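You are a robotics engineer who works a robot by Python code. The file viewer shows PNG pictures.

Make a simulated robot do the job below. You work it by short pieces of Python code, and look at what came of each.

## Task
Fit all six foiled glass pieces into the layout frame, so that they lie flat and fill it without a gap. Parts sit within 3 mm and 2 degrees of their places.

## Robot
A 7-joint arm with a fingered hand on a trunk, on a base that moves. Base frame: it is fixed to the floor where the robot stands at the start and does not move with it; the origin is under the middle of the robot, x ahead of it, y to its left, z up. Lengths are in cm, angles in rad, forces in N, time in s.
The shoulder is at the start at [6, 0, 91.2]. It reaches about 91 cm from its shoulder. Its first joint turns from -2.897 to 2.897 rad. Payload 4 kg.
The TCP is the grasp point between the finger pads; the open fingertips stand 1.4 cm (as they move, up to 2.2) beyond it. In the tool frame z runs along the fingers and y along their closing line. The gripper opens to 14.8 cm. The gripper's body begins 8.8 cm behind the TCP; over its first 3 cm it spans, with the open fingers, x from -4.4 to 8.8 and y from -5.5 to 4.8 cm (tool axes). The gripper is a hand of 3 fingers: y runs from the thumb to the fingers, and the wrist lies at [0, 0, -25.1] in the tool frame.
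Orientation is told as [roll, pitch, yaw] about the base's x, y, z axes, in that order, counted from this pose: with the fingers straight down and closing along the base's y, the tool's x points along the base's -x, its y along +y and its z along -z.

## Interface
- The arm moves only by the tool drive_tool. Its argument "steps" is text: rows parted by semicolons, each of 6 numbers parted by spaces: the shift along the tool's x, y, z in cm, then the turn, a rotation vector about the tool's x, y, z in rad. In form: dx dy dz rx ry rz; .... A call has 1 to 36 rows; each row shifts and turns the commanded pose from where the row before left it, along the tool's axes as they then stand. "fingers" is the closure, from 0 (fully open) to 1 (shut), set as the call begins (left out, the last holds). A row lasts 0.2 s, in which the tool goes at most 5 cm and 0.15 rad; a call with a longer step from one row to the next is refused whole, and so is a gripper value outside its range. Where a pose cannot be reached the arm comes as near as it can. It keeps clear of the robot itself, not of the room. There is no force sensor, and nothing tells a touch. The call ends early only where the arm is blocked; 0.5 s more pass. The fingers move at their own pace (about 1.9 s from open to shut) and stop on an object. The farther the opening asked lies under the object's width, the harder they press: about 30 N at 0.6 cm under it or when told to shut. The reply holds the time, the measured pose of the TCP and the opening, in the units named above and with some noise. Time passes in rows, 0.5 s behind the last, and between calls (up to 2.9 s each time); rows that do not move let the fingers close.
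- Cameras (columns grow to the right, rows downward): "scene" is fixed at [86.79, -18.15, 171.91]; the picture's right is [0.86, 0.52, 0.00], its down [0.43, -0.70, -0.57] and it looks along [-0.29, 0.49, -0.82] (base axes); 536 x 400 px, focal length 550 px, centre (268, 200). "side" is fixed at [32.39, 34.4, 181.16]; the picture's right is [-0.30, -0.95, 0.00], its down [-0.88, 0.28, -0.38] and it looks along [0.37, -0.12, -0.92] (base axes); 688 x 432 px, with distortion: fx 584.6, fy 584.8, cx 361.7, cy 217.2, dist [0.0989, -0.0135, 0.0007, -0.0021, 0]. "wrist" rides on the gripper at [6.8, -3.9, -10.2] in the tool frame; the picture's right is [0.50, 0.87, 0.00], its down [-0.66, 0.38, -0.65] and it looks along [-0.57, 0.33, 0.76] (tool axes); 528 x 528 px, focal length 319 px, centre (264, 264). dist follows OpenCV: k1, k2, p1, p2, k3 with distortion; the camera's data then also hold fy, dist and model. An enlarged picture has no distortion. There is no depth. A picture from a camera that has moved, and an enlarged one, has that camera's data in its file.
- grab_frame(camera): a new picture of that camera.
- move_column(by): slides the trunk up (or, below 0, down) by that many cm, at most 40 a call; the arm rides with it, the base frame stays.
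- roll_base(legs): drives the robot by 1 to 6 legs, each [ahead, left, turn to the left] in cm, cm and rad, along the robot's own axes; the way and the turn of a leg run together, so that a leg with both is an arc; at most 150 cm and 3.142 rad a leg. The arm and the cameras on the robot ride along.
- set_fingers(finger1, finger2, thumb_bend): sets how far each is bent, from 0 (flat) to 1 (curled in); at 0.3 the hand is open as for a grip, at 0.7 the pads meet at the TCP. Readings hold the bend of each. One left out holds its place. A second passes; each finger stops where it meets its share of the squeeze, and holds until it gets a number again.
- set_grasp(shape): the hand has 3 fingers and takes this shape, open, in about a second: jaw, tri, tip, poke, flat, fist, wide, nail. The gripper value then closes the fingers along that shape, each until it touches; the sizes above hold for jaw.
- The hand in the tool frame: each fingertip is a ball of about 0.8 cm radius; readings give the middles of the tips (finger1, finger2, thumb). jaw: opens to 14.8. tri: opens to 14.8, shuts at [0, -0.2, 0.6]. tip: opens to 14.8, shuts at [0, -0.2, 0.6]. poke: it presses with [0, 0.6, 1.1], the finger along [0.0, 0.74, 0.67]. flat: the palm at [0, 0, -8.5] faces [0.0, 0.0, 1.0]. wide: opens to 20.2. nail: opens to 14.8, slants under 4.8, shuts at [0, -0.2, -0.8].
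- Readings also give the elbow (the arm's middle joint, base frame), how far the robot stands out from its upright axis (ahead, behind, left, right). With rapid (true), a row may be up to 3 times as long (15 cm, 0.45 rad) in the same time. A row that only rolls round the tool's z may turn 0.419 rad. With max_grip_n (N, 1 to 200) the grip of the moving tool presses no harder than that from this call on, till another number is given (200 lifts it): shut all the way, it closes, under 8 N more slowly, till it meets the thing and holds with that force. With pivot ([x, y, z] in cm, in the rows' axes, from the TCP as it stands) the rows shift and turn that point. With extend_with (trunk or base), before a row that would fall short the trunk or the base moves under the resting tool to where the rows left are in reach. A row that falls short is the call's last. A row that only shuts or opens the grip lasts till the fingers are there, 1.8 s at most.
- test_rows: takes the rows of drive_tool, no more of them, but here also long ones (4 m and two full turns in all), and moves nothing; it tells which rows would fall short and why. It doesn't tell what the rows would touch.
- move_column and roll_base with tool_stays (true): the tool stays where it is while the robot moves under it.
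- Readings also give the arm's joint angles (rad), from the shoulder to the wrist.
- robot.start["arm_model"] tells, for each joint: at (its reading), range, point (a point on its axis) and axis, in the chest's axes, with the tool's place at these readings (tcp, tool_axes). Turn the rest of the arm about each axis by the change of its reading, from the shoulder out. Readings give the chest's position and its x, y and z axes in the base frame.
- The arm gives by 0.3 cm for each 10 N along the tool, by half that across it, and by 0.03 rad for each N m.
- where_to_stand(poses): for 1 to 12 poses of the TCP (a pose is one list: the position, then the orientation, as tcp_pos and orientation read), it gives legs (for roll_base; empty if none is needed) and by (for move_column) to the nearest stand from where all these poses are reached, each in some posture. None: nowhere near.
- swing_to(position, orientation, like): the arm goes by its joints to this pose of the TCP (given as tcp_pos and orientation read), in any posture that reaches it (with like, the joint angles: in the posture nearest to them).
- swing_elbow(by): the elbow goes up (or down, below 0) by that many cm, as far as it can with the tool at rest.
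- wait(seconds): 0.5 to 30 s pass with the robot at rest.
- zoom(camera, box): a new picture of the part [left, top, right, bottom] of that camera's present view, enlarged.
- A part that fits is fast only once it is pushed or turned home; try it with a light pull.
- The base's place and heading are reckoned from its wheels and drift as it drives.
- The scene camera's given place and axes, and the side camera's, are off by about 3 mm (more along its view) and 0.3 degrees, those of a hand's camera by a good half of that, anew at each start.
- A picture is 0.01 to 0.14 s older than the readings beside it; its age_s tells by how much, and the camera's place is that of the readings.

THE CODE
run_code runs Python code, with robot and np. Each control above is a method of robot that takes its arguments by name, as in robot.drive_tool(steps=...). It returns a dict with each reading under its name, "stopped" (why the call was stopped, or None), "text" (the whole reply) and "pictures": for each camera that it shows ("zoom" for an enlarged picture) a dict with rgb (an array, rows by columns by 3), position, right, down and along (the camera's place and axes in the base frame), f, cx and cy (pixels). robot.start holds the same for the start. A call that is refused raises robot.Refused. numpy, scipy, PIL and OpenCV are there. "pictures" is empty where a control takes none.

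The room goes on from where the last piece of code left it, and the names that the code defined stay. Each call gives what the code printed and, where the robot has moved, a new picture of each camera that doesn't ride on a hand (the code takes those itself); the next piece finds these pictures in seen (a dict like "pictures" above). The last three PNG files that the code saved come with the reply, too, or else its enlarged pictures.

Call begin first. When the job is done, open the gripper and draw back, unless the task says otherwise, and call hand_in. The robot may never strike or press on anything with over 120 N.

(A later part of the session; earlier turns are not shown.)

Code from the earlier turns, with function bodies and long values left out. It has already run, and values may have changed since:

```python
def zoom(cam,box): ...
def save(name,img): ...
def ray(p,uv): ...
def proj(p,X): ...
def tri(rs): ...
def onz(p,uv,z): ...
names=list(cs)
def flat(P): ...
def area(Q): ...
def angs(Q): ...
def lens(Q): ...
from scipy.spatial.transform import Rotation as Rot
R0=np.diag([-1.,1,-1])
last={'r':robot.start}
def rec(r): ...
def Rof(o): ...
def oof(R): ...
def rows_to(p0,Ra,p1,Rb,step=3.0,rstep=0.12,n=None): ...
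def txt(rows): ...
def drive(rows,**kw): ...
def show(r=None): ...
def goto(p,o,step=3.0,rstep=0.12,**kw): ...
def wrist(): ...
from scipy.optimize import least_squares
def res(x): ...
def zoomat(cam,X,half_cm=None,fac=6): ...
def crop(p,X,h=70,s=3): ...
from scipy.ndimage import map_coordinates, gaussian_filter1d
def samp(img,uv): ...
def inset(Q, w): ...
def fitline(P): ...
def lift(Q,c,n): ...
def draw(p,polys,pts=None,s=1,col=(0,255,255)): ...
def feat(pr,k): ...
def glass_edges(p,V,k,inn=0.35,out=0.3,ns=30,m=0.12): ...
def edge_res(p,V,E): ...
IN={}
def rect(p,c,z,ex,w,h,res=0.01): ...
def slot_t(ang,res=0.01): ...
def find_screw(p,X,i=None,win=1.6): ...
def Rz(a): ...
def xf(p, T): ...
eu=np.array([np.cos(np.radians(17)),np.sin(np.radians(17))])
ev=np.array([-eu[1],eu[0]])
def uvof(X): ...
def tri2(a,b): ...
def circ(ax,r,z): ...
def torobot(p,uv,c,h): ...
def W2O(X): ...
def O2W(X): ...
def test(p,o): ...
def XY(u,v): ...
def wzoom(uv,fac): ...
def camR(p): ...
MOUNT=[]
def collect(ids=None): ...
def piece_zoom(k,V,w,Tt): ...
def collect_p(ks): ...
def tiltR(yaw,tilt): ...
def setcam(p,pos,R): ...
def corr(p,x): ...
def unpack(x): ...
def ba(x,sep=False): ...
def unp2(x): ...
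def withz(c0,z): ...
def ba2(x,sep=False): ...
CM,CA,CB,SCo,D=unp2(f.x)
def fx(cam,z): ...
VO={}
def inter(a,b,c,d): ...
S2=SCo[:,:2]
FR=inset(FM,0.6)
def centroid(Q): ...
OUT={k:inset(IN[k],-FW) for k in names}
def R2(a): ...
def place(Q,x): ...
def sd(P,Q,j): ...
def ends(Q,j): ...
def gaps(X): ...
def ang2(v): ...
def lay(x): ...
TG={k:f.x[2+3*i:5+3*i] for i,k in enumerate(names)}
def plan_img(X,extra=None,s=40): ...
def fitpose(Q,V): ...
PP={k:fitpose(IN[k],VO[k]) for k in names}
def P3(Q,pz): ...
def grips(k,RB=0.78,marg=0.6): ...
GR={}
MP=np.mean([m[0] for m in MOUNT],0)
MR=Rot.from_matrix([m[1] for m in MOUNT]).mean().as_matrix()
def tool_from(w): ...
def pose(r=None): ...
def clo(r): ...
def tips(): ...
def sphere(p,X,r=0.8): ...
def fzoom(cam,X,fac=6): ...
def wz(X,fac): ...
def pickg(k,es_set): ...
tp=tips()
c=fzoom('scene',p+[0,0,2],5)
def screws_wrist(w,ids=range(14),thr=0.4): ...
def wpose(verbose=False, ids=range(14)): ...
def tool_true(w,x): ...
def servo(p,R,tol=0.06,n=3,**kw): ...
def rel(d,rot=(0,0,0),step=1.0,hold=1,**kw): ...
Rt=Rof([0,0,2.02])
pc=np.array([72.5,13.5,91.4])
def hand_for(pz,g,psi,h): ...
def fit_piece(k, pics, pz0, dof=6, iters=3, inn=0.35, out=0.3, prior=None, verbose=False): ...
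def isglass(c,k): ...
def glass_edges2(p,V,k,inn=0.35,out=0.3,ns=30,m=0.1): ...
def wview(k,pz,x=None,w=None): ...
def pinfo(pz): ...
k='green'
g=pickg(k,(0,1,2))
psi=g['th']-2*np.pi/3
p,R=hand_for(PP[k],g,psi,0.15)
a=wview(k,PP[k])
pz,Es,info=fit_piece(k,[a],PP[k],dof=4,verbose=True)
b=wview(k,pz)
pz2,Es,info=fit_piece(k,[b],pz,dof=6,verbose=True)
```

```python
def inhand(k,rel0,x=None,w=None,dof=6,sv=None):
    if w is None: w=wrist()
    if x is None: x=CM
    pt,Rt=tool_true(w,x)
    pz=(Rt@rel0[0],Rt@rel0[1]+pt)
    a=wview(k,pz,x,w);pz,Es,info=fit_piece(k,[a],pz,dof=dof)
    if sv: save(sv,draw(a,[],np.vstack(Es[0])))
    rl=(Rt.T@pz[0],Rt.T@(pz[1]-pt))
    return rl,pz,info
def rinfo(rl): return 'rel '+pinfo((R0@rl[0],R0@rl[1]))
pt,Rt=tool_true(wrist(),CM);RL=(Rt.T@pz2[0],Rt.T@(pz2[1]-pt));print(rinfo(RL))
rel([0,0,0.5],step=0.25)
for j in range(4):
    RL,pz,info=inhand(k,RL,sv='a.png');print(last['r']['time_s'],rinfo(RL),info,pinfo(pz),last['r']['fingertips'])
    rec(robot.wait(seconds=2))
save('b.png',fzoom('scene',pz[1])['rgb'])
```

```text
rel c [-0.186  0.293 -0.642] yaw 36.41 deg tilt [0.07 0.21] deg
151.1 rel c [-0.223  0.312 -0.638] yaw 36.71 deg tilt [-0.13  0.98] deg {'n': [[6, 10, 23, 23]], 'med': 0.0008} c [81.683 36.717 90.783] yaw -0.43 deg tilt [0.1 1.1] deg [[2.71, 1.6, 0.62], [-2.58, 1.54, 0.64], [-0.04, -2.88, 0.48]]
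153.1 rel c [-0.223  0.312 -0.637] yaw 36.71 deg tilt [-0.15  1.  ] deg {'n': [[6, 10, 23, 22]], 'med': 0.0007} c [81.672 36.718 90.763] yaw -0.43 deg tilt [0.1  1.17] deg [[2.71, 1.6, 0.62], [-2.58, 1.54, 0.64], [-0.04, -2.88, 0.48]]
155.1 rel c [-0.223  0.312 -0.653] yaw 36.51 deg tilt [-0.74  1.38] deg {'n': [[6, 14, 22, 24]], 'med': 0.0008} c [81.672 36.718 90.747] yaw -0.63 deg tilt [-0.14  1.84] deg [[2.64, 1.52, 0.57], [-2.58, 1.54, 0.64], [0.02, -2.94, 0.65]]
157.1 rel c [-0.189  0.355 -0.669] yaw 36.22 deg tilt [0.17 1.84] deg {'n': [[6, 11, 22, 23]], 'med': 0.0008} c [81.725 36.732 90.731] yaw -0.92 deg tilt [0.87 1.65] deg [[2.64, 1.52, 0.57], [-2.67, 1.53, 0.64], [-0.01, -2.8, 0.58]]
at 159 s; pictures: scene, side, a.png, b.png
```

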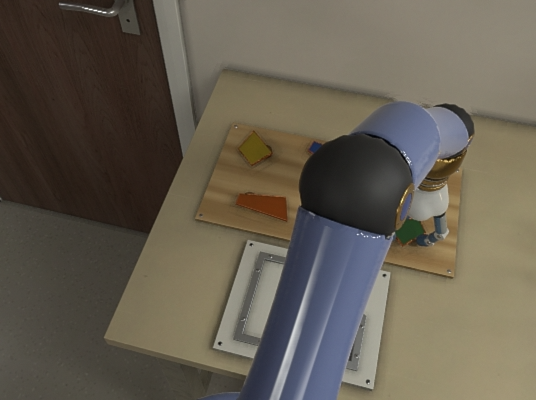

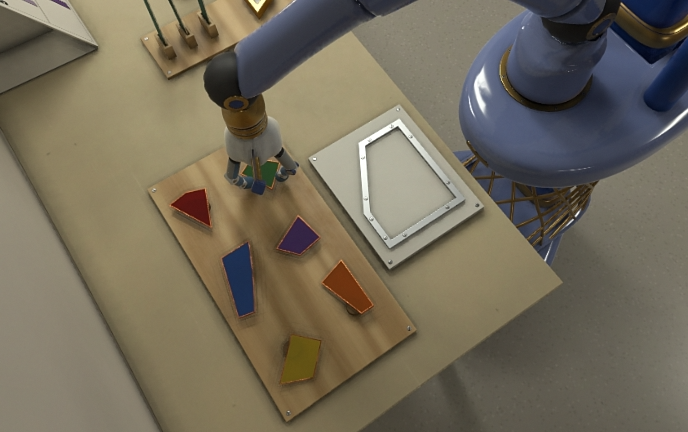

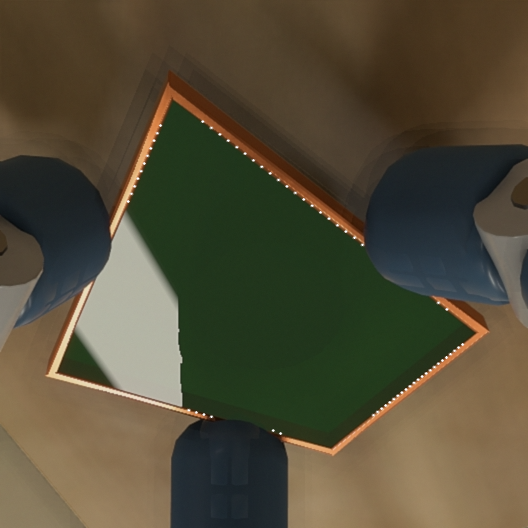

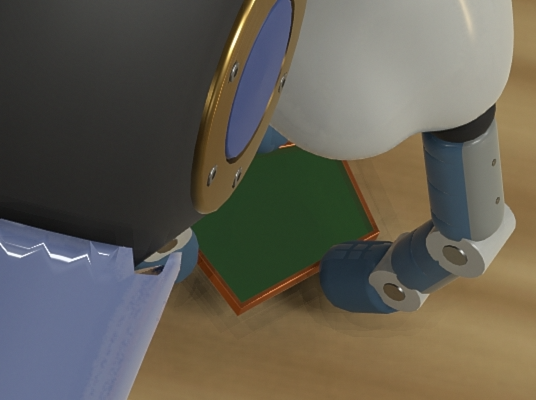

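```python
ZF0=89.17;ZT=ZF0+0.42
def tpose(x,z): return Rz(x[2]),np.array([x[0],x[1],z])
def tool_for(pz,rl):
    Rt=pz[0]@rl[0].T;return pz[1]-Rt@rl[1],Rt
def yawof(R): return oof(R)[2]
def carry(p,R,yaw_to,step=2.5,rstep=0.14,**kw):
    # go to p,R turning about the vertical to the unwrapped yaw yaw_to
    p0,Ra=pose();j7=last['r']['joint angles'][6];y0=yawof(Ra)
    y0+=2*np.pi*np.round((0.33-j7-y0)/(2*np.pi))
    dy=yaw_to-y0;n=int(np.ceil(max(np.linalg.norm(p-p0)/step,abs(dy)/rstep,2)*1.25))+2
    A=Rz(-y0)@Ra;B=Rz(-yaw_to)@R;rv=Rot.from_matrix(A.T@B).as_rotvec()
    n=max(n,int(np.ceil(np.hypot(np.linalg.norm(rv),dy)/rstep*1.25))+2)
    wts=np.minimum(np.minimum(np.arange(1,n+1),np.arange(n,0,-1)),3.0);s=np.cumsum(wts)/wts.sum()
    rows=[];pp,Rp=p0,Ra
    for t in s:
        pn=p0+t*(p-p0);Rn=Rz(y0+t*dy)@A@Rot.from_rotvec(rv*t).as_matrix()
        rows.append([*(Rp.T@(pn-pp)),*Rot.from_matrix(Rp.T@Rn).as_rotvec()]);pp,Rp=pn,Rn
    return drive(rows,**kw)
xs=TG['green'].copy();xs[:2]+=2.6*ev+1.3*eu
Bt=place(g['B'],xs);print([(-sd(Bt,FR,e)).round(2) for e in range(5)])
rel([0,0,1.6],step=0.6,hold=0)
p,R=tool_for(tpose(xs,92.2),RL);print(p,oof(R))
carry(p,R,yawof(R))
rel([0,0,-1.2],step=0.6)
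w,x,n=wpose(True);RL,pz,info=inhand(k,RL,x,w,sv='a.png');print(last['r']['time_s'],rinfo(RL),info,pinfo(pz),last['r']['fingertips'])
print(tool_true(w,x)[0],oof(tool_true(w,x)[1]))
b=fzoom('side',pz[1]);save('b.png',draw(b,[P3(IN[k],pz)]))
```

```text
[array([5.47, 1.97, 7.47]), array([7.8 , 3.48, 2.61]), array([ 8.17, 11.67,  6.18]), array([ 6.17, 11.38,  7.09]), array([ 9.33, 13.66, 14.52])]
[70.463 12.605 92.858] [ 0.032 -0.003  2.031]
pnp [2, 5, 6, 11] [0.011 0.019 0.122 0.006] [-0.033  0.105  0.013 -0.002 -0.001  0.001]
166.6 rel c [-0.189  0.355 -0.669] yaw 36.22 deg tilt [0.17 1.84] deg {'n': [[0, 0, 0, 0]], 'med': 0.0} c [70.127 12.332 91.095] yaw 152.60 deg tilt [ 0.34 -0.06] deg [[0.67, 0.5, 0.58], [-0.65, 0.28, 0.73], [-0.05, -0.72, 0.63]]
[70.385 12.665 91.751] [ 0.037 -0.006  2.031]
at 167 s; pictures: scene, side, a.png, b.png
```

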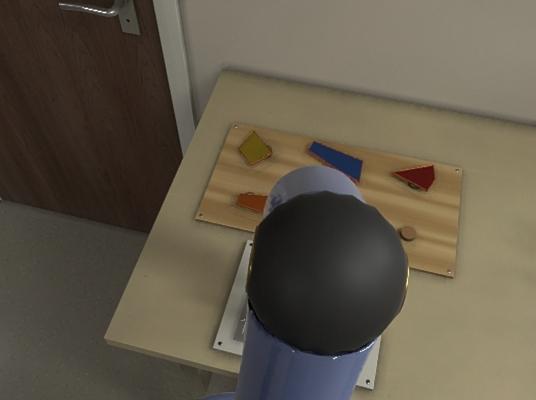

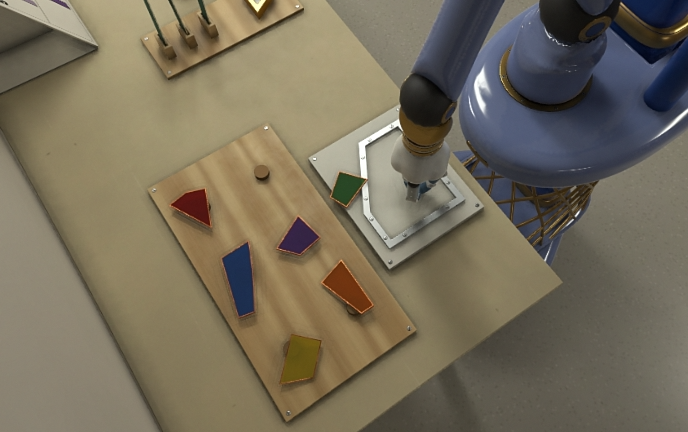

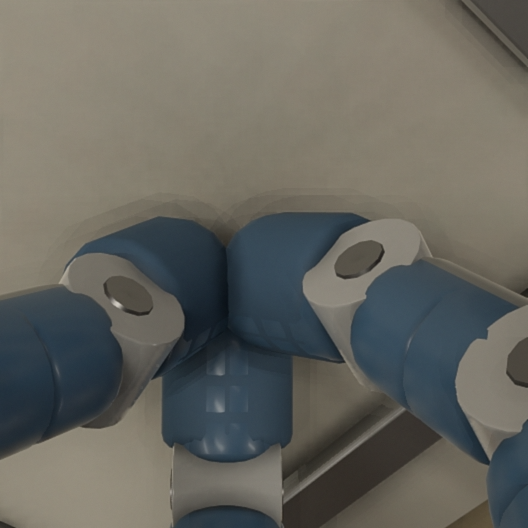

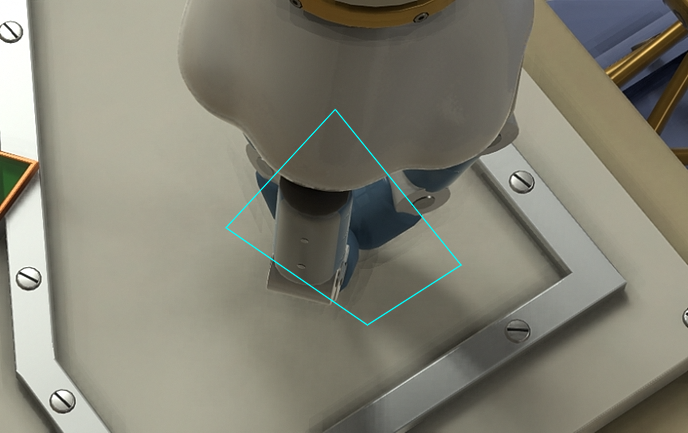

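```python
rel([0,0,6],step=2,fingers=0.3)
carry(np.array([74,24,99.]),Rof([0,0,2.0]),2.0)
a=fzoom('side',[76,23.5,89.6]);w,x,n=wpose(True)
save('a.png',a['rgb']);save('b.png',w['rgb'])
carry(np.array([90,20,101.]),Rof([0,0,2.2]),2.2)
a=fzoom('side',[76,23.5,89.6]);b=fzoom('scene',[76,23.5,89.6]);w,x,n=wpose(True)
save('a.png',np.hstack([a['rgb'][:400],b['rgb']]));save('c.png',w['rgb'])
```

```text
pnp [4, 5, 6, 7, 12, 13] [0.003 0.006 0.009 0.006 0.002 0.002] [ 0.083 -0.009 -0.147 -0.     0.001  0.002]
pnp [8, 9, 10, 12] [0.002 0.007 0.004 0.004] [ 0.198  0.03   0.007 -0.001  0.001  0.   ]
at 172 s; pictures: scene, side, b.png, a.png, c.png
```

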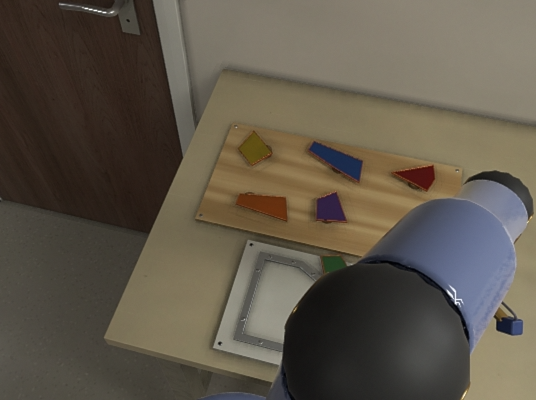

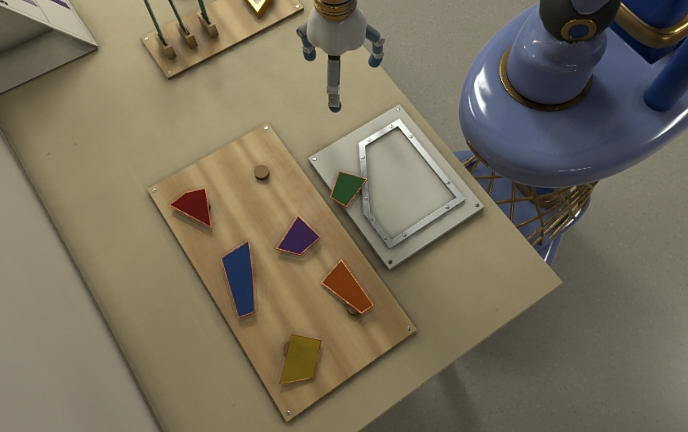

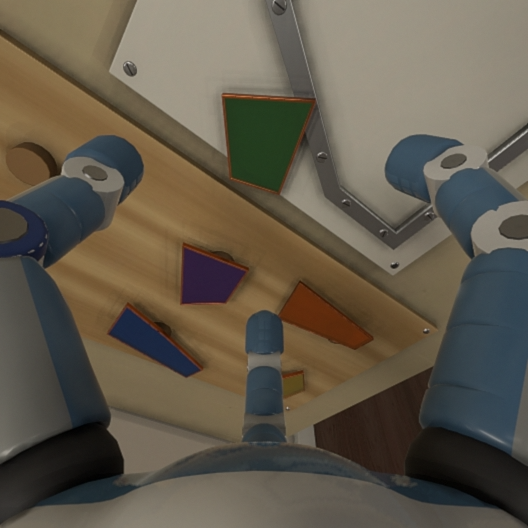

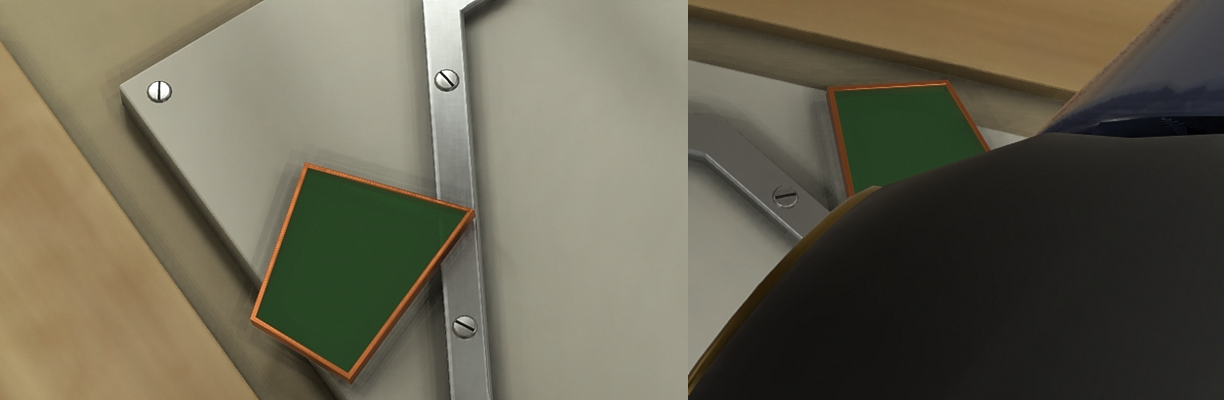

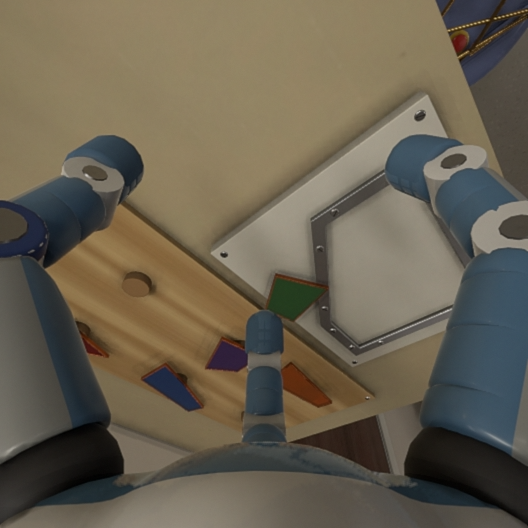

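```python
rec(robot.wait(seconds=0.5))
def init_from(k,p,pix,z):
    V=np.array([onz(p,q,zz) for q,zz in zip(pix,np.broadcast_to(z,len(pix)))]);return fitpose(OUT[k],V)
k='green'
pz=init_from(k,a,[(251,320),(305,163),(473,211),(350,380)],[89.55,89.8,90.15,89.6])
w,x,n=wpose(True)
pics=[a,b,wview(k,pz,x,w)]
pz,Es,info=fit_piece(k,pics,pz,verbose=True);print(pinfo(pz),P3(OUT[k],pz))
CUR={kk:PP[kk] for kk in names};CUR[k]=pz
V=P3(OUT[k],pz);dDE=(FR[4]-FR[3])/np.linalg.norm(FR[4]-FR[3]);nin=np.array([dDE[1],-dDE[0]])
print('dist outside DE',sd(V[:,:2],FR,3),'along',(V[:,:2]-FR[3])@dDE,'screws',(S2[7:9]-FR[3])@dDE)
e0=(V[1]-V[0])[:2];e0/=np.linalg.norm(e0);n0=np.array([e0[1],-e0[0]]);print(n0,nin)
yaw=ang2(n0)-np.pi/2;print(yaw)
print(test(np.r_[(V[0]+V[1])[:2]/2-n0*2.5,90.9],[0,0,yaw]))
```

```text
pnp [8, 9, 10, 12] [0.007 0.006 0.003 0.004] [ 0.178  0.023  0.017 -0.001  0.002  0.001]
green {'n': [[30, 12, 30, 30], [14, 0, 17, 29], [30, 30, 30, 18]], 'med': 0.0043}
c [74.741 23.676 89.828] yaw 83.40 deg tilt [0.9  5.62] deg [[74.033 26.899 89.522]
 [78.276 23.971 89.744]
 [75.065 19.798 90.206]
 [71.242 24.774 89.775]]
dist outside DE [6.716 4.896 0.073 3.982] along [3.229 8.052 5.941 1.033] screws [ 2.503 10.506]
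[-0.568 -0.823] [-0.241 -0.971]
-3.7456300533314213
every row is in reach
fingertips at the last pose, as now bent (base frame): [[80.1, 21.9, 90.4], [71.5, 27.9, 90.4], [80.9, 32.3, 90.4]]
at 173 s; pictures: scene, side, 632_zoom.png, 633_zoom.png, 634_zoom.png
```

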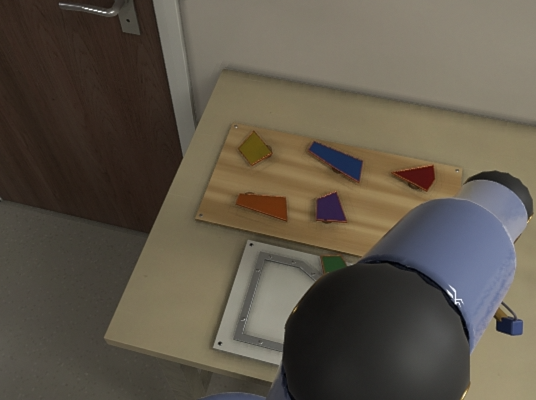

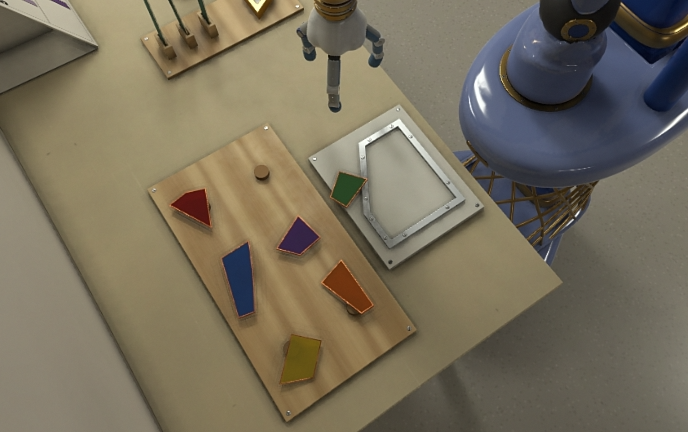

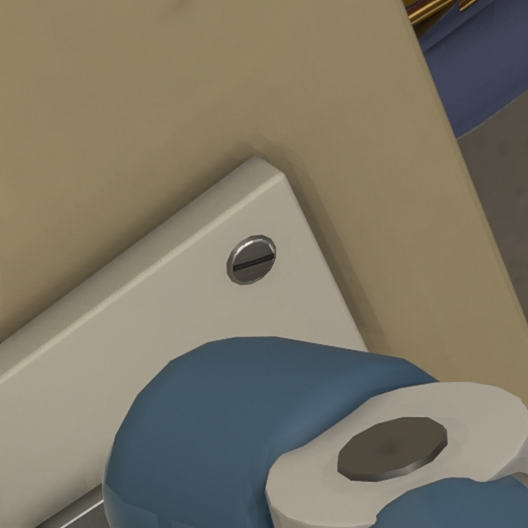

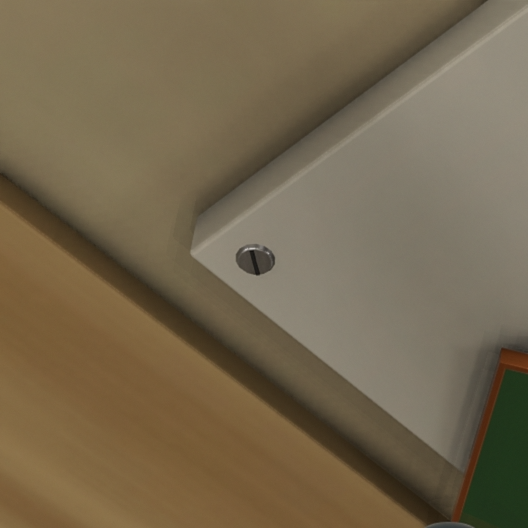

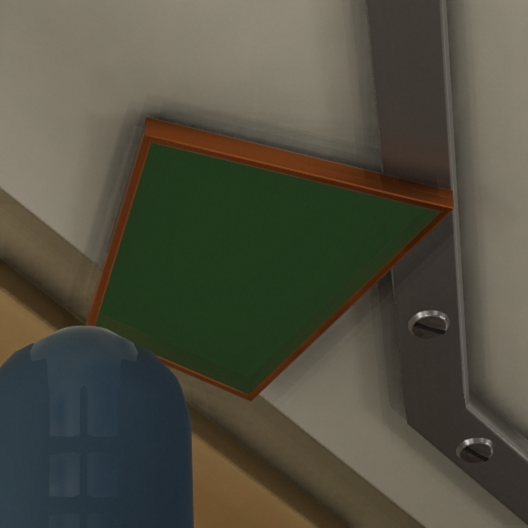

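```python
def settle(t=0.5): return rec(robot.wait(seconds=t))
def tservo(p,R,tol=0.07,n=3,ids=range(14),**kw):
    for i in range(n+1):
        w,x,m=wpose(ids=ids);p0,Ra=tool_true(w,x)
        if i==n or (np.linalg.norm(p0-p)<tol and np.linalg.norm(Rot.from_matrix(Ra.T@R).as_rotvec())<0.006): break
        drive(rows_to(p0,Ra,np.array(p,float),R,1.0,0.05)+[[0]*6],**kw)
    return p0,Ra
def look(k,pz,cams=('side',),dof=6,sv=None,inn=0.35,out=0.3,usew=True):
    pics=[fzoom(c,pz[1],5 if k in('blue',) else 6) for c in cams]
    if usew:
        w,x,n=wpose();pics.append(wview(k,pz,x,w))
    pz,Es,info=fit_piece(k,pics,pz,dof=dof,inn=inn,out=out)
    if sv:
        ims=[draw(p,[P3(OUT[k],pz)],np.vstack(E)) for p,E in zip(pics,Es)]
        H=max(i.shape[0] for i in ims);save(sv,np.hstack([np.pad(i,((0,H-i.shape[0]),(0,0),(0,0))) for i in ims]))
    return pz,info
yaw+=2*np.pi;Rt=Rof([0,0,yaw])
ps=np.r_[(V[0]+V[1])[:2]/2-0.4*e0-n0*2.4,90.88]
carry(ps+[0,0,3],Rt,yaw,fingers=clo(1.6))
goto(ps+[0,0,0.6],Rt,step=0.8);print(tservo(ps+[0,0,0.5],Rt,n=1)[0]);rel([0,0,-0.5],step=0.25);print(tservo(ps,Rt,n=1)[0],ps)
dp=nin+0.15*dDE;dp/=np.linalg.norm(dp)
rel(np.r_[n0*0.6,0],step=0.3,hold=0)
rel(np.r_[dp*2.2,0],step=0.25);show()
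pz=(pz[0],pz[1]+np.r_[dp*2.2,0.1])
pz,info=look(k,pz,sv='a.png',inn=0.6,out=0.6);print(pinfo(pz),info,P3(OUT[k],pz))
```

```text
[77.187 27.578 91.406]
[77.17  27.606 90.964] [77.188 27.638 90.88 ]
{'time_s': 181.9, 'tcp_pos': [76.6, 25.05, 90.89], 'orientation': [-0.004, 0.0, 2.534], 'width': 1.86, 'bend': [0.65, 0.65, 0.65], 'fingertips': [[1.52, 0.94, 0.58], [-1.51, 0.74, 0.52], [-0.03, -1.74, 0.63]], 'joint angles': [0.421, 0.503, 0.349, 2.007, -0.272, 0.674, -2.136], 'robot x, y, heading': [85.22, -21.65, 1.866], 'trunk travel left (down, up)': [-54.6, 4.4]}
c [73.987 22.305 89.94 ] yaw 82.04 deg tilt [1.18 6.95] deg {'n': [[5, 12, 30, 30], [10, 0, 25, 14]], 'med': 0.0036} [[73.355 25.536 89.558]
 [77.528 22.514 89.841]
 [74.221 18.431 90.408]
 [70.516 23.485 89.868]]
at 182 s; pictures: scene, side, a.png
```

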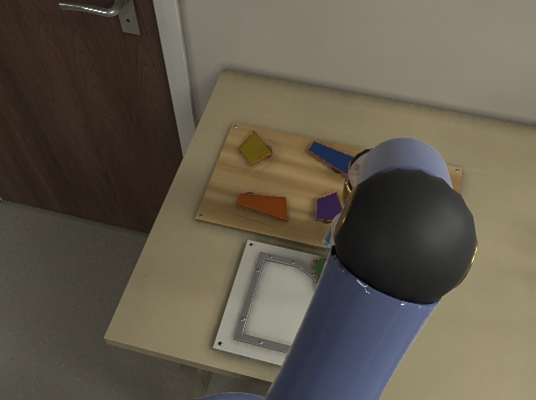

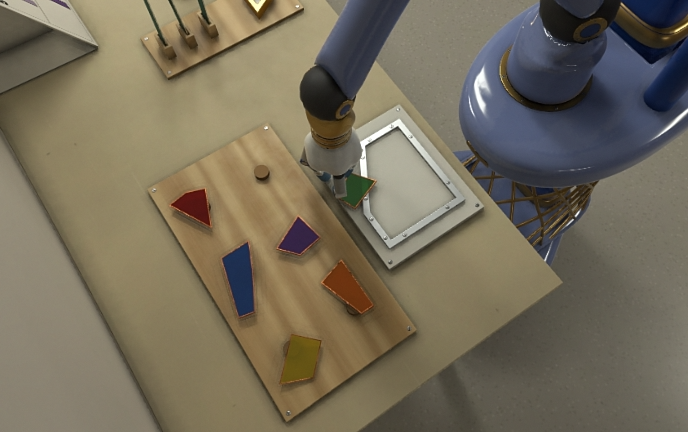

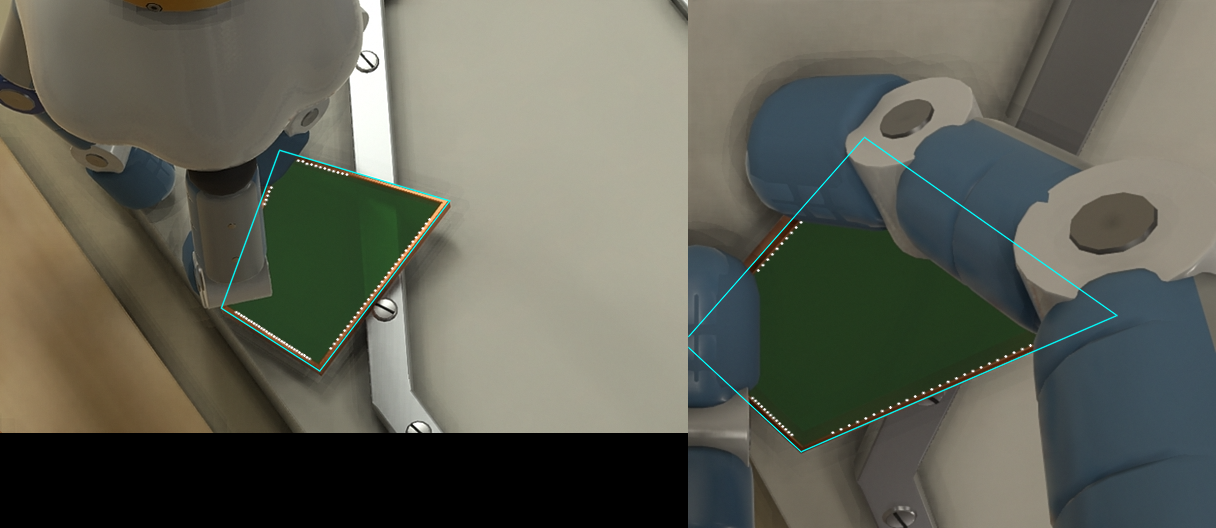

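```python
dp2=np.array([np.cos(np.radians(248)),np.sin(np.radians(248))])
for j in range(2):
    rel(np.r_[dp2*0.8,0],step=0.2)
    pz=(pz[0],pz[1]+np.r_[dp2*0.7,0.08])
    pz,info=look(k,pz,sv='ab'[j]+'.png',inn=0.5,out=0.5);print(pinfo(pz),info,last['r']['tcp_pos'],last['r']['fingertips'])
print(P3(OUT[k],pz),sd(tips()[:,:2],FR,3))
```

```text
c [73.572 21.556 90.043] yaw 82.59 deg tilt [1.92 8.84] deg {'n': [[4, 16, 30, 30], [10, 0, 24, 14]], 'med': 0.0037} [76.33, 24.31, 90.76] [[1.52, 0.94, 0.58], [-1.51, 0.74, 0.52], [-0.03, -1.74, 0.63]]
c [73.148 20.96  90.173] yaw 81.84 deg tilt [ 2.37 11.18] deg {'n': [[2, 15, 30, 30], [10, 0, 25, 12]], 'med': 0.0035} [75.99, 23.61, 90.92] [[1.52, 0.94, 0.58], [-1.51, 0.74, 0.52], [-0.03, -1.74, 0.63]]
[[72.522 24.156 89.563]
 [76.687 21.14  89.988]
 [73.375 17.13  90.926]
 [69.681 22.15  90.082]] [2.408 3.666 5.463]
at 184 s; pictures: scene, side, a.png, b.png
```

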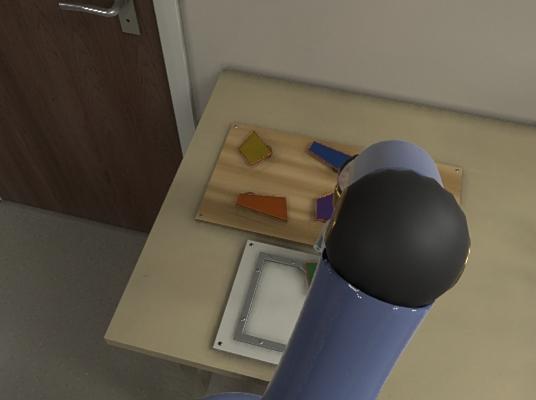

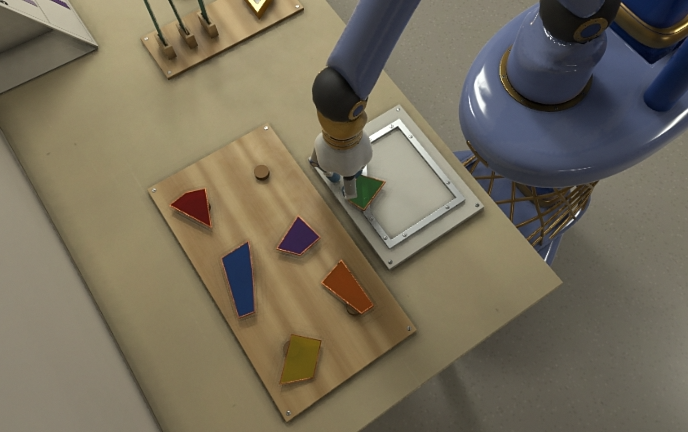

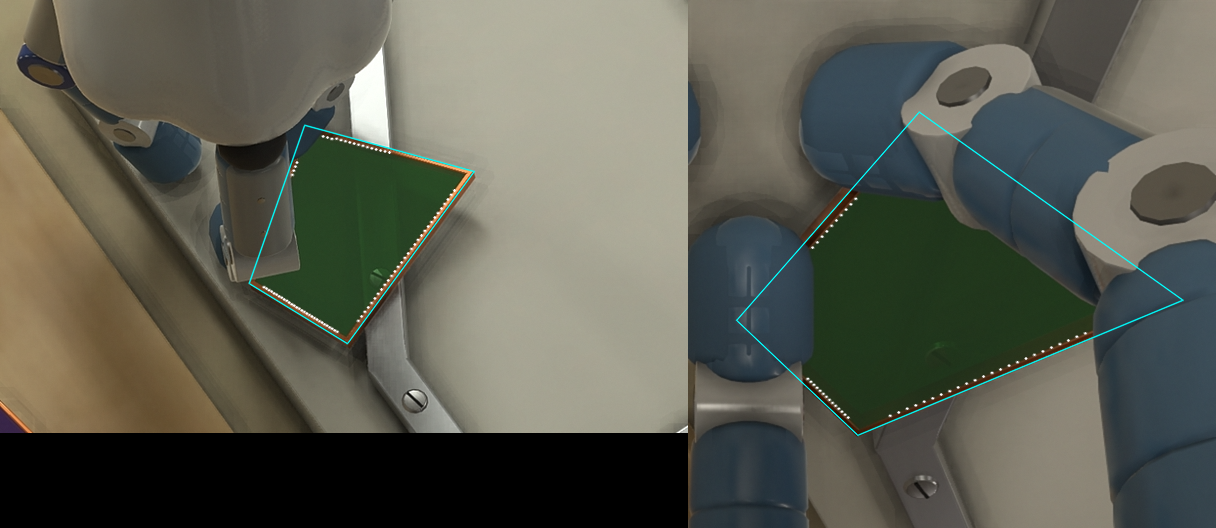

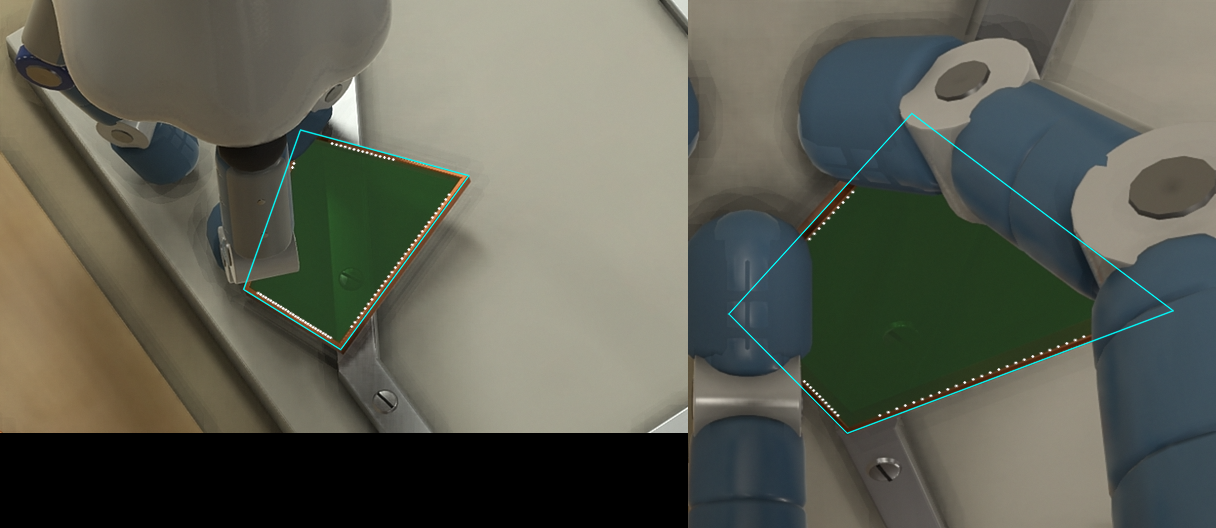

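```python
rel([0,0,0.55],step=0.1)
print(last['r']['tcp_pos'])
pz=(Rz(np.radians(82)),np.array([73.15,20.95,90.1]))
pz,info=look(k,pz,sv='a.png',inn=0.5,out=0.5);print(pinfo(pz),info)
dp2=np.array([np.cos(np.radians(250)),np.sin(np.radians(250))])
rel(np.r_[dp2*2.0,0],step=0.2)
pz=(pz[0],pz[1]+np.r_[dp2*1.9,-0.1])
pz,info=look(k,pz,sv='b.png',inn=0.6,out=0.6);print(pinfo(pz),info,last['r']['tcp_pos'],last['r']['fingertips'])
print(P3(OUT[k],pz),sd(P3(OUT[k],pz)[:,:2],FR,3),sd(P3(OUT[k],pz)[:,:2],FR,2))
```

```text
[76.12, 23.67, 91.48]
c [73.123 20.876 90.083] yaw 81.79 deg tilt [-0.65 -0.06] deg {'n': [[6, 12, 30, 30], [10, 0, 24, 13]], 'med': 0.0034}
c [72.372 19.185 89.954] yaw 85.11 deg tilt [-1.8  -5.81] deg {'n': [[0, 30, 30, 30], [9, 0, 24, 12]], 'med': 0.0029} [75.41, 21.61, 91.46] [[1.52, 0.94, 0.58], [-1.51, 0.74, 0.52], [-0.03, -1.74, 0.63]]
[[71.569 22.386 90.255]
 [75.895 19.578 90.105]
 [72.812 15.318 89.574]
 [68.844 20.185 89.944]] [ 1.742  0.058 -4.818 -1.05 ] [ 0.523 -3.404 -6.605 -0.808]
at 188 s; pictures: scene, side, a.png, b.png
```

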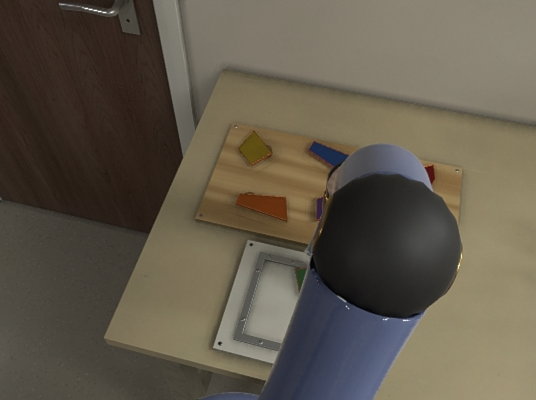

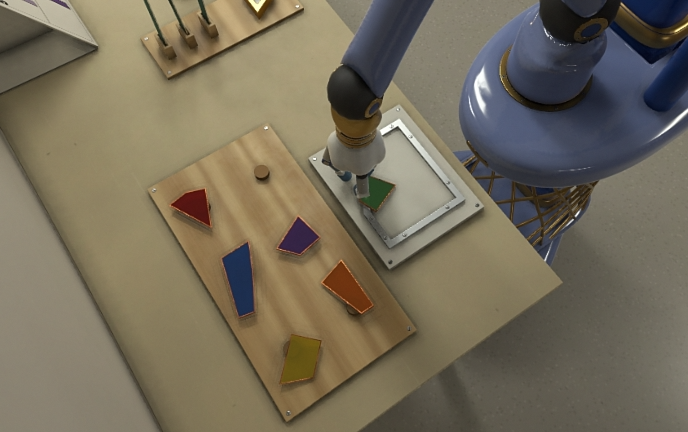

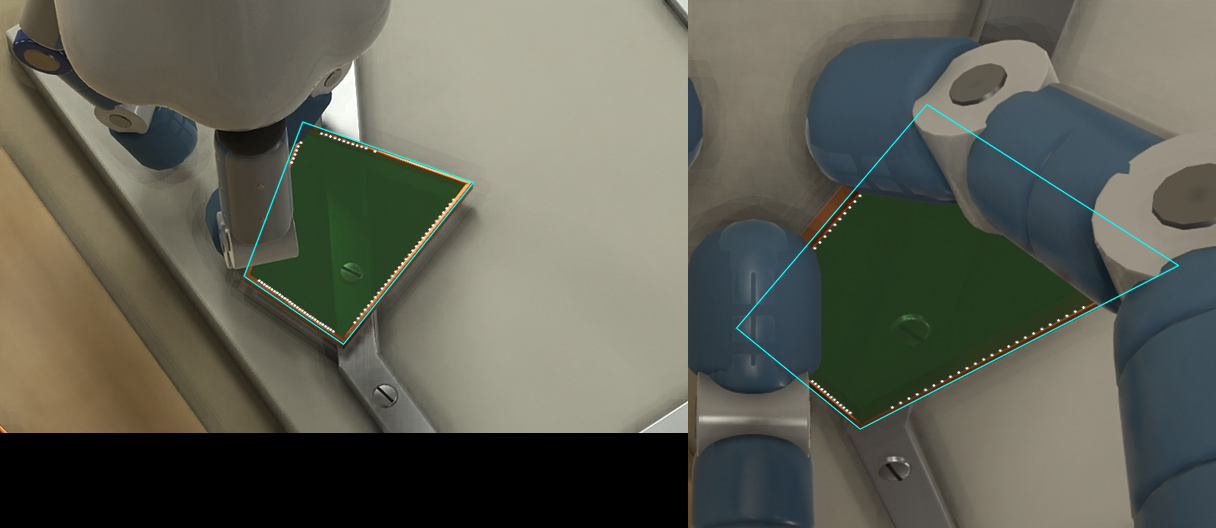

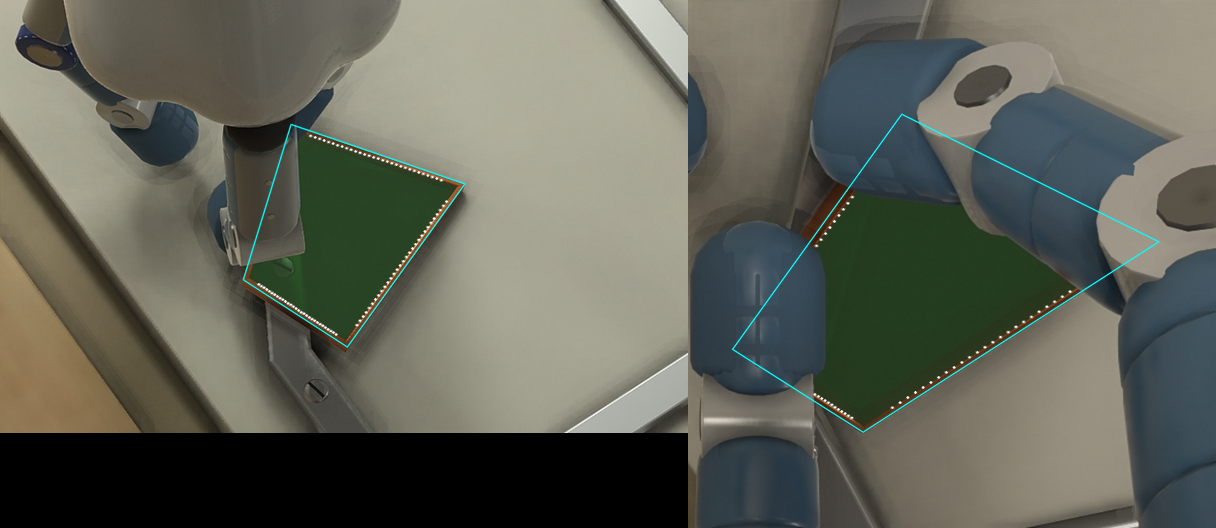

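```python
rel([0,0,-0.06]);rel(np.r_[dp2*2.5,0],step=0.2)
rel([0,0,2.0],step=0.7)
carry(np.array([73,14.5,95.5]),Rof([0,0,2.3]),2.3,fingers=0.3)
settle()
a=fzoom('side',[71.5,17,89.6]);save('a.png',a['rgb']);save('b.png',wrist()['rgb'])
pz=(Rz(np.radians(86)),np.array([71.6,17.2,89.59]))
pz,info=look(k,pz,sv='c.png',inn=0.7,out=0.7);print(pinfo(pz),info)
```

```text
c [71.452 17.529 89.568] yaw 88.50 deg tilt [-0.13 -0.1 ] deg {'n': [[30, 2, 13, 30], [30, 30, 30, 30]], 'med': 0.0025}
at 195 s; pictures: scene, side, a.png, b.png, c.png
```

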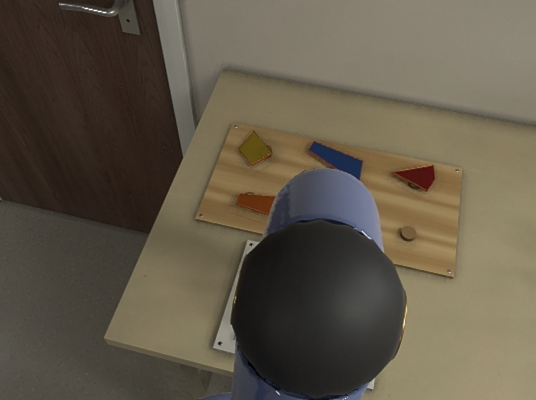

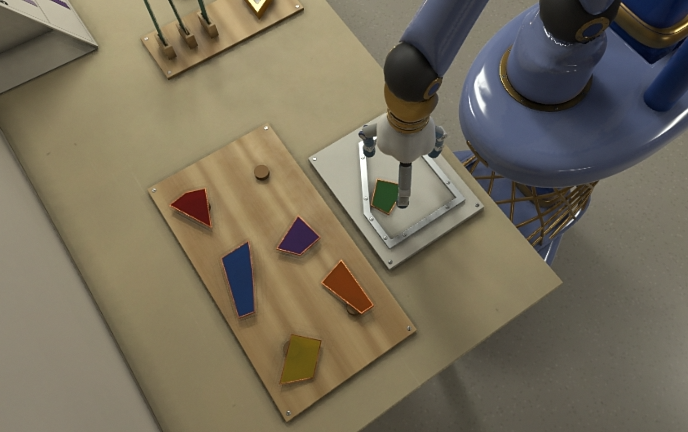

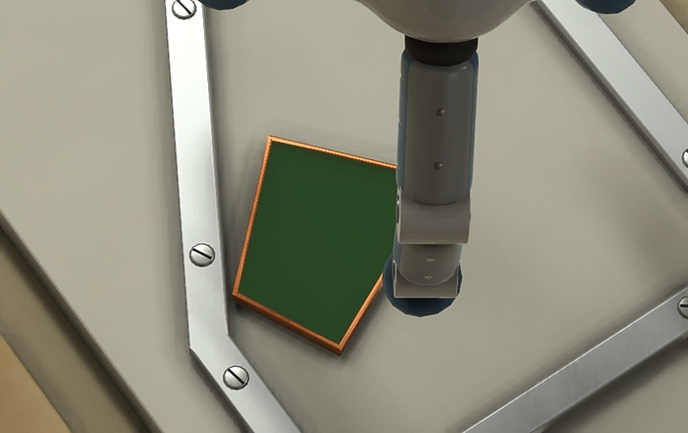

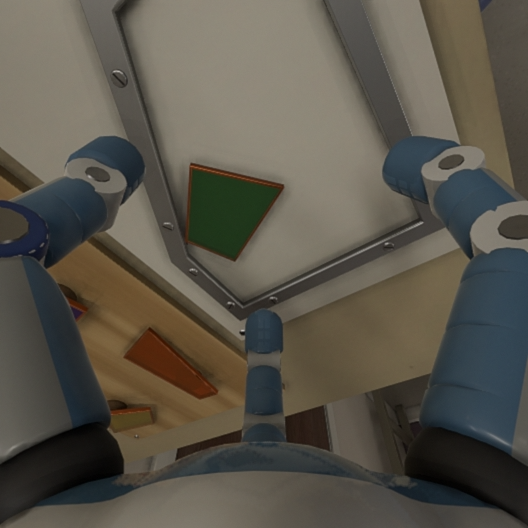

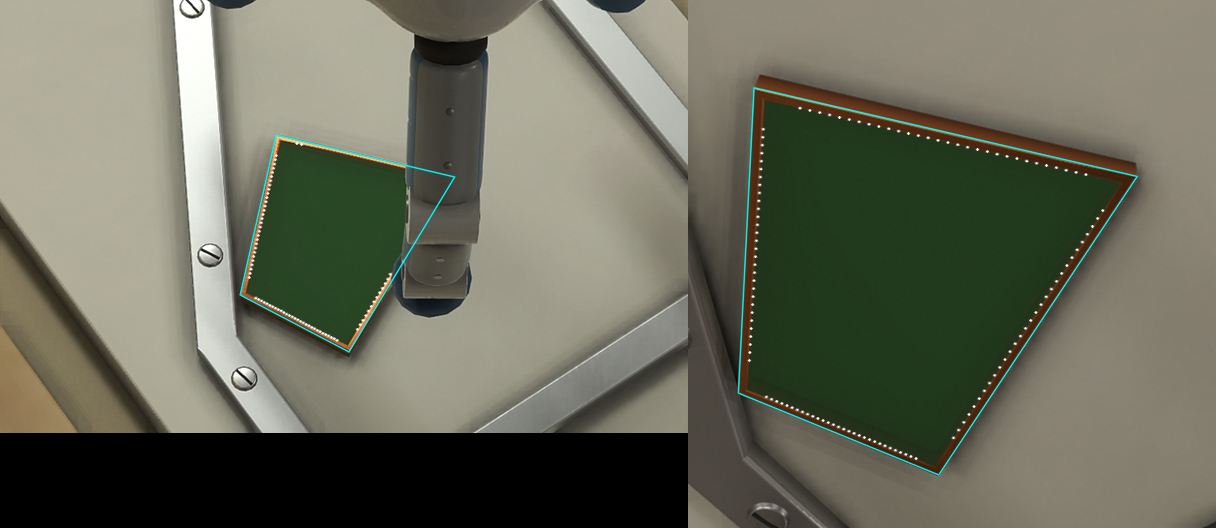

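```python
CUR[k]=pz
def pyaw(pz): return np.arctan2(pz[0][1,0],pz[0][0,0])
yaw=0.9;Rt=Rof([0,0,yaw]);pc=np.r_[pz[1][:2],91.2]
carry(pc+[0,0,2],Rt,yaw,fingers=clo(1.4))
goto(pc+[0,0,0.4],Rt,step=0.8);print(tservo(pc+[0,0,0.3],Rt,n=2))
rel([0,0,-0.5],step=0.15)
w,x,n=wpose();print(tool_true(w,x)[0],last['r']['fingertips'])
rel([0.6,-2,0],rot=(0,0,0.15),step=0.25)
w,x,n=wpose();pt,Rr=tool_true(w,x);print(pt,oof(Rr),last['r']['fingertips'])
save('b.png',w['rgb'])
pz2=(Rz(0.15)@pz[0],pz[1]+[0.6,-2,0])
pz2,info=look(k,pz2,sv='a.png',inn=0.5,out=0.5,dof=3);print(pinfo(pz2),info)
```

```text
(array([71.404, 17.556, 91.506]), array([[-0.622, -0.783, -0.003],
       [-0.783,  0.622, -0.002],
       [ 0.003,  0.001, -1.   ]]))
[71.52  17.517 91.16 ] [[1.24, 0.74, 0.59], [-1.29, 0.69, 0.56], [-0.01, -1.46, 0.54]]
[72.053 15.578 91.146] [-0.002 -0.004  1.047] [[1.24, 0.74, 0.59], [-1.38, 0.81, 0.63], [-0.01, -1.46, 0.54]]
c [72.052 15.529 89.568] yaw 97.10 deg tilt [-0.11 -0.12] deg {'n': [[0, 0, 0, 0], [0, 0, 0, 0]], 'med': 0.0}
at 203 s; pictures: scene, side, b.png, a.png
```

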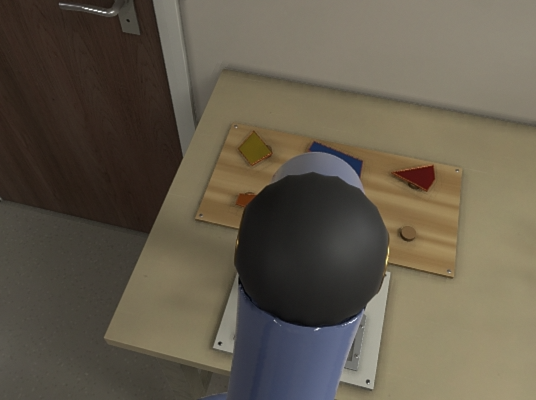

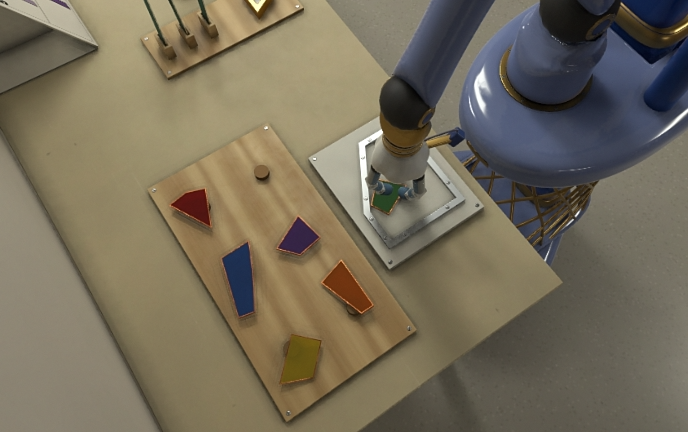

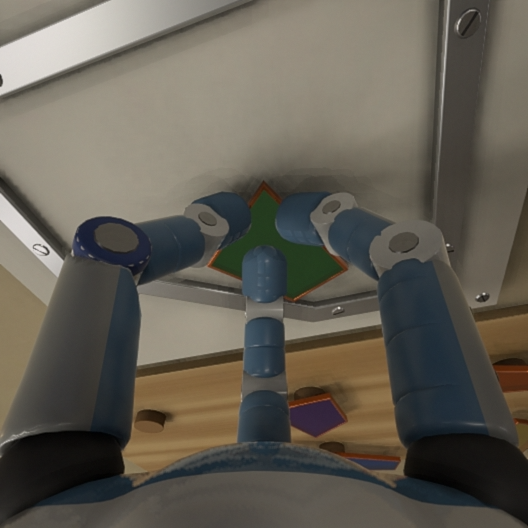

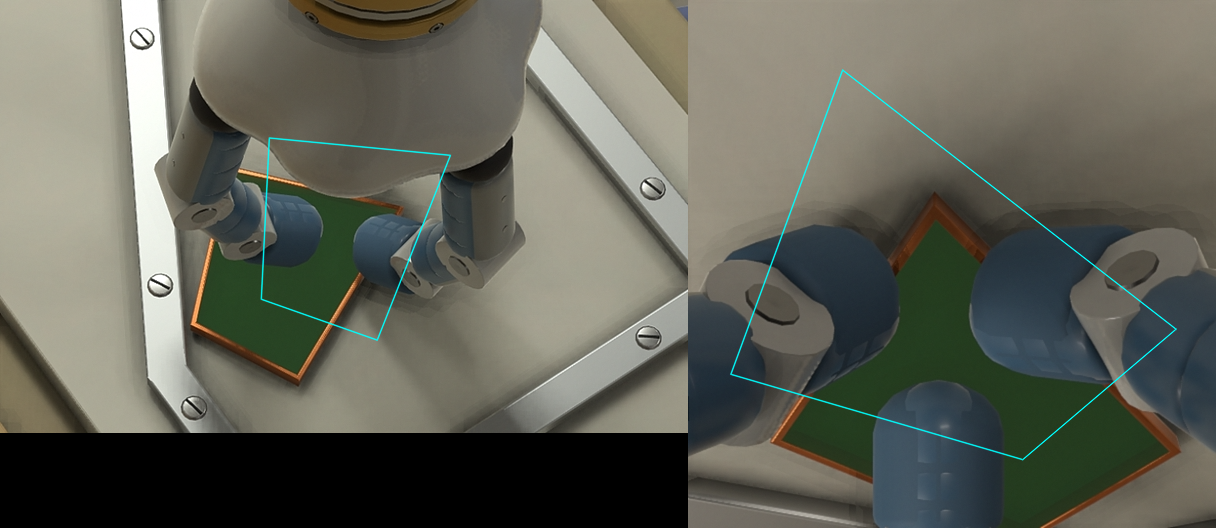

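```python
rel([0,0,0.5],step=0.25)
pz,info=look(k,pz,dof=3);print(pinfo(pz),info)
Rt=Rof([0,0,0.9]);pc=np.r_[pz[1][:2],91.4];print(tservo(pc,Rt,n=2)[0])
for j in range(5):
    rel([0,0,-0.12]);w,x,n=wpose();pt,Rr=tool_true(w,x);print(j,pt,oof(Rr),last['r']['fingertips'])
rel([0.3,-1,0],step=0.2)
w,x,n=wpose();pt,Rr=tool_true(w,x);print(pt,oof(Rr),last['r']['fingertips'])
pz2=(pz[0],pz[1]+[0.15,-0.5,0])
pz2,info=look(k,pz2,sv='a.png',inn=0.7,out=0.7,dof=3);print(pinfo(pz2),info)
```

```text
c [71.45  17.522 89.568] yaw 88.67 deg tilt [-0.12 -0.1 ] deg {'n': [[16, 10, 21, 30], [10, 8, 5, 30]], 'med': 0.0061}
[71.444 17.537 91.393]
0 [71.433 17.546 91.277] [0.006 0.002 0.895] [[1.24, 0.74, 0.59], [-1.38, 0.81, 0.63], [-0.01, -1.46, 0.54]]
1 [71.525 17.596 91.163] [0.007 0.001 0.896] [[1.24, 0.74, 0.59], [-1.38, 0.81, 0.63], [-0.01, -1.46, 0.54]]
2 [71.516 17.605 91.137] [0.006 0.    0.896] [[1.24, 0.74, 0.59], [-1.38, 0.81, 0.63], [-0.01, -1.46, 0.54]]
3 [71.513 17.549 91.126] [ 0.006 -0.001  0.896] [[1.24, 0.74, 0.59], [-1.35, 0.67, 0.52], [0.03, -1.46, 0.58]]
4 [71.478 17.589 91.113] [ 0.005 -0.001  0.895] [[1.29, 0.75, 0.59], [-1.35, 0.67, 0.52], [0.03, -1.46, 0.58]]
[71.76  16.705 91.143] [ 0.003 -0.002  0.895] [[1.35, 0.76, 0.59], [-1.35, 0.67, 0.52], [0.01, -1.68, 0.65]]
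c [71.452 17.49  89.568] yaw 88.60 deg tilt [-0.12 -0.1 ] deg {'n': [[9, 2, 15, 30], [12, 8, 12, 21]], 'med': 0.0083}
at 210 s; pictures: scene, side, a.png
```

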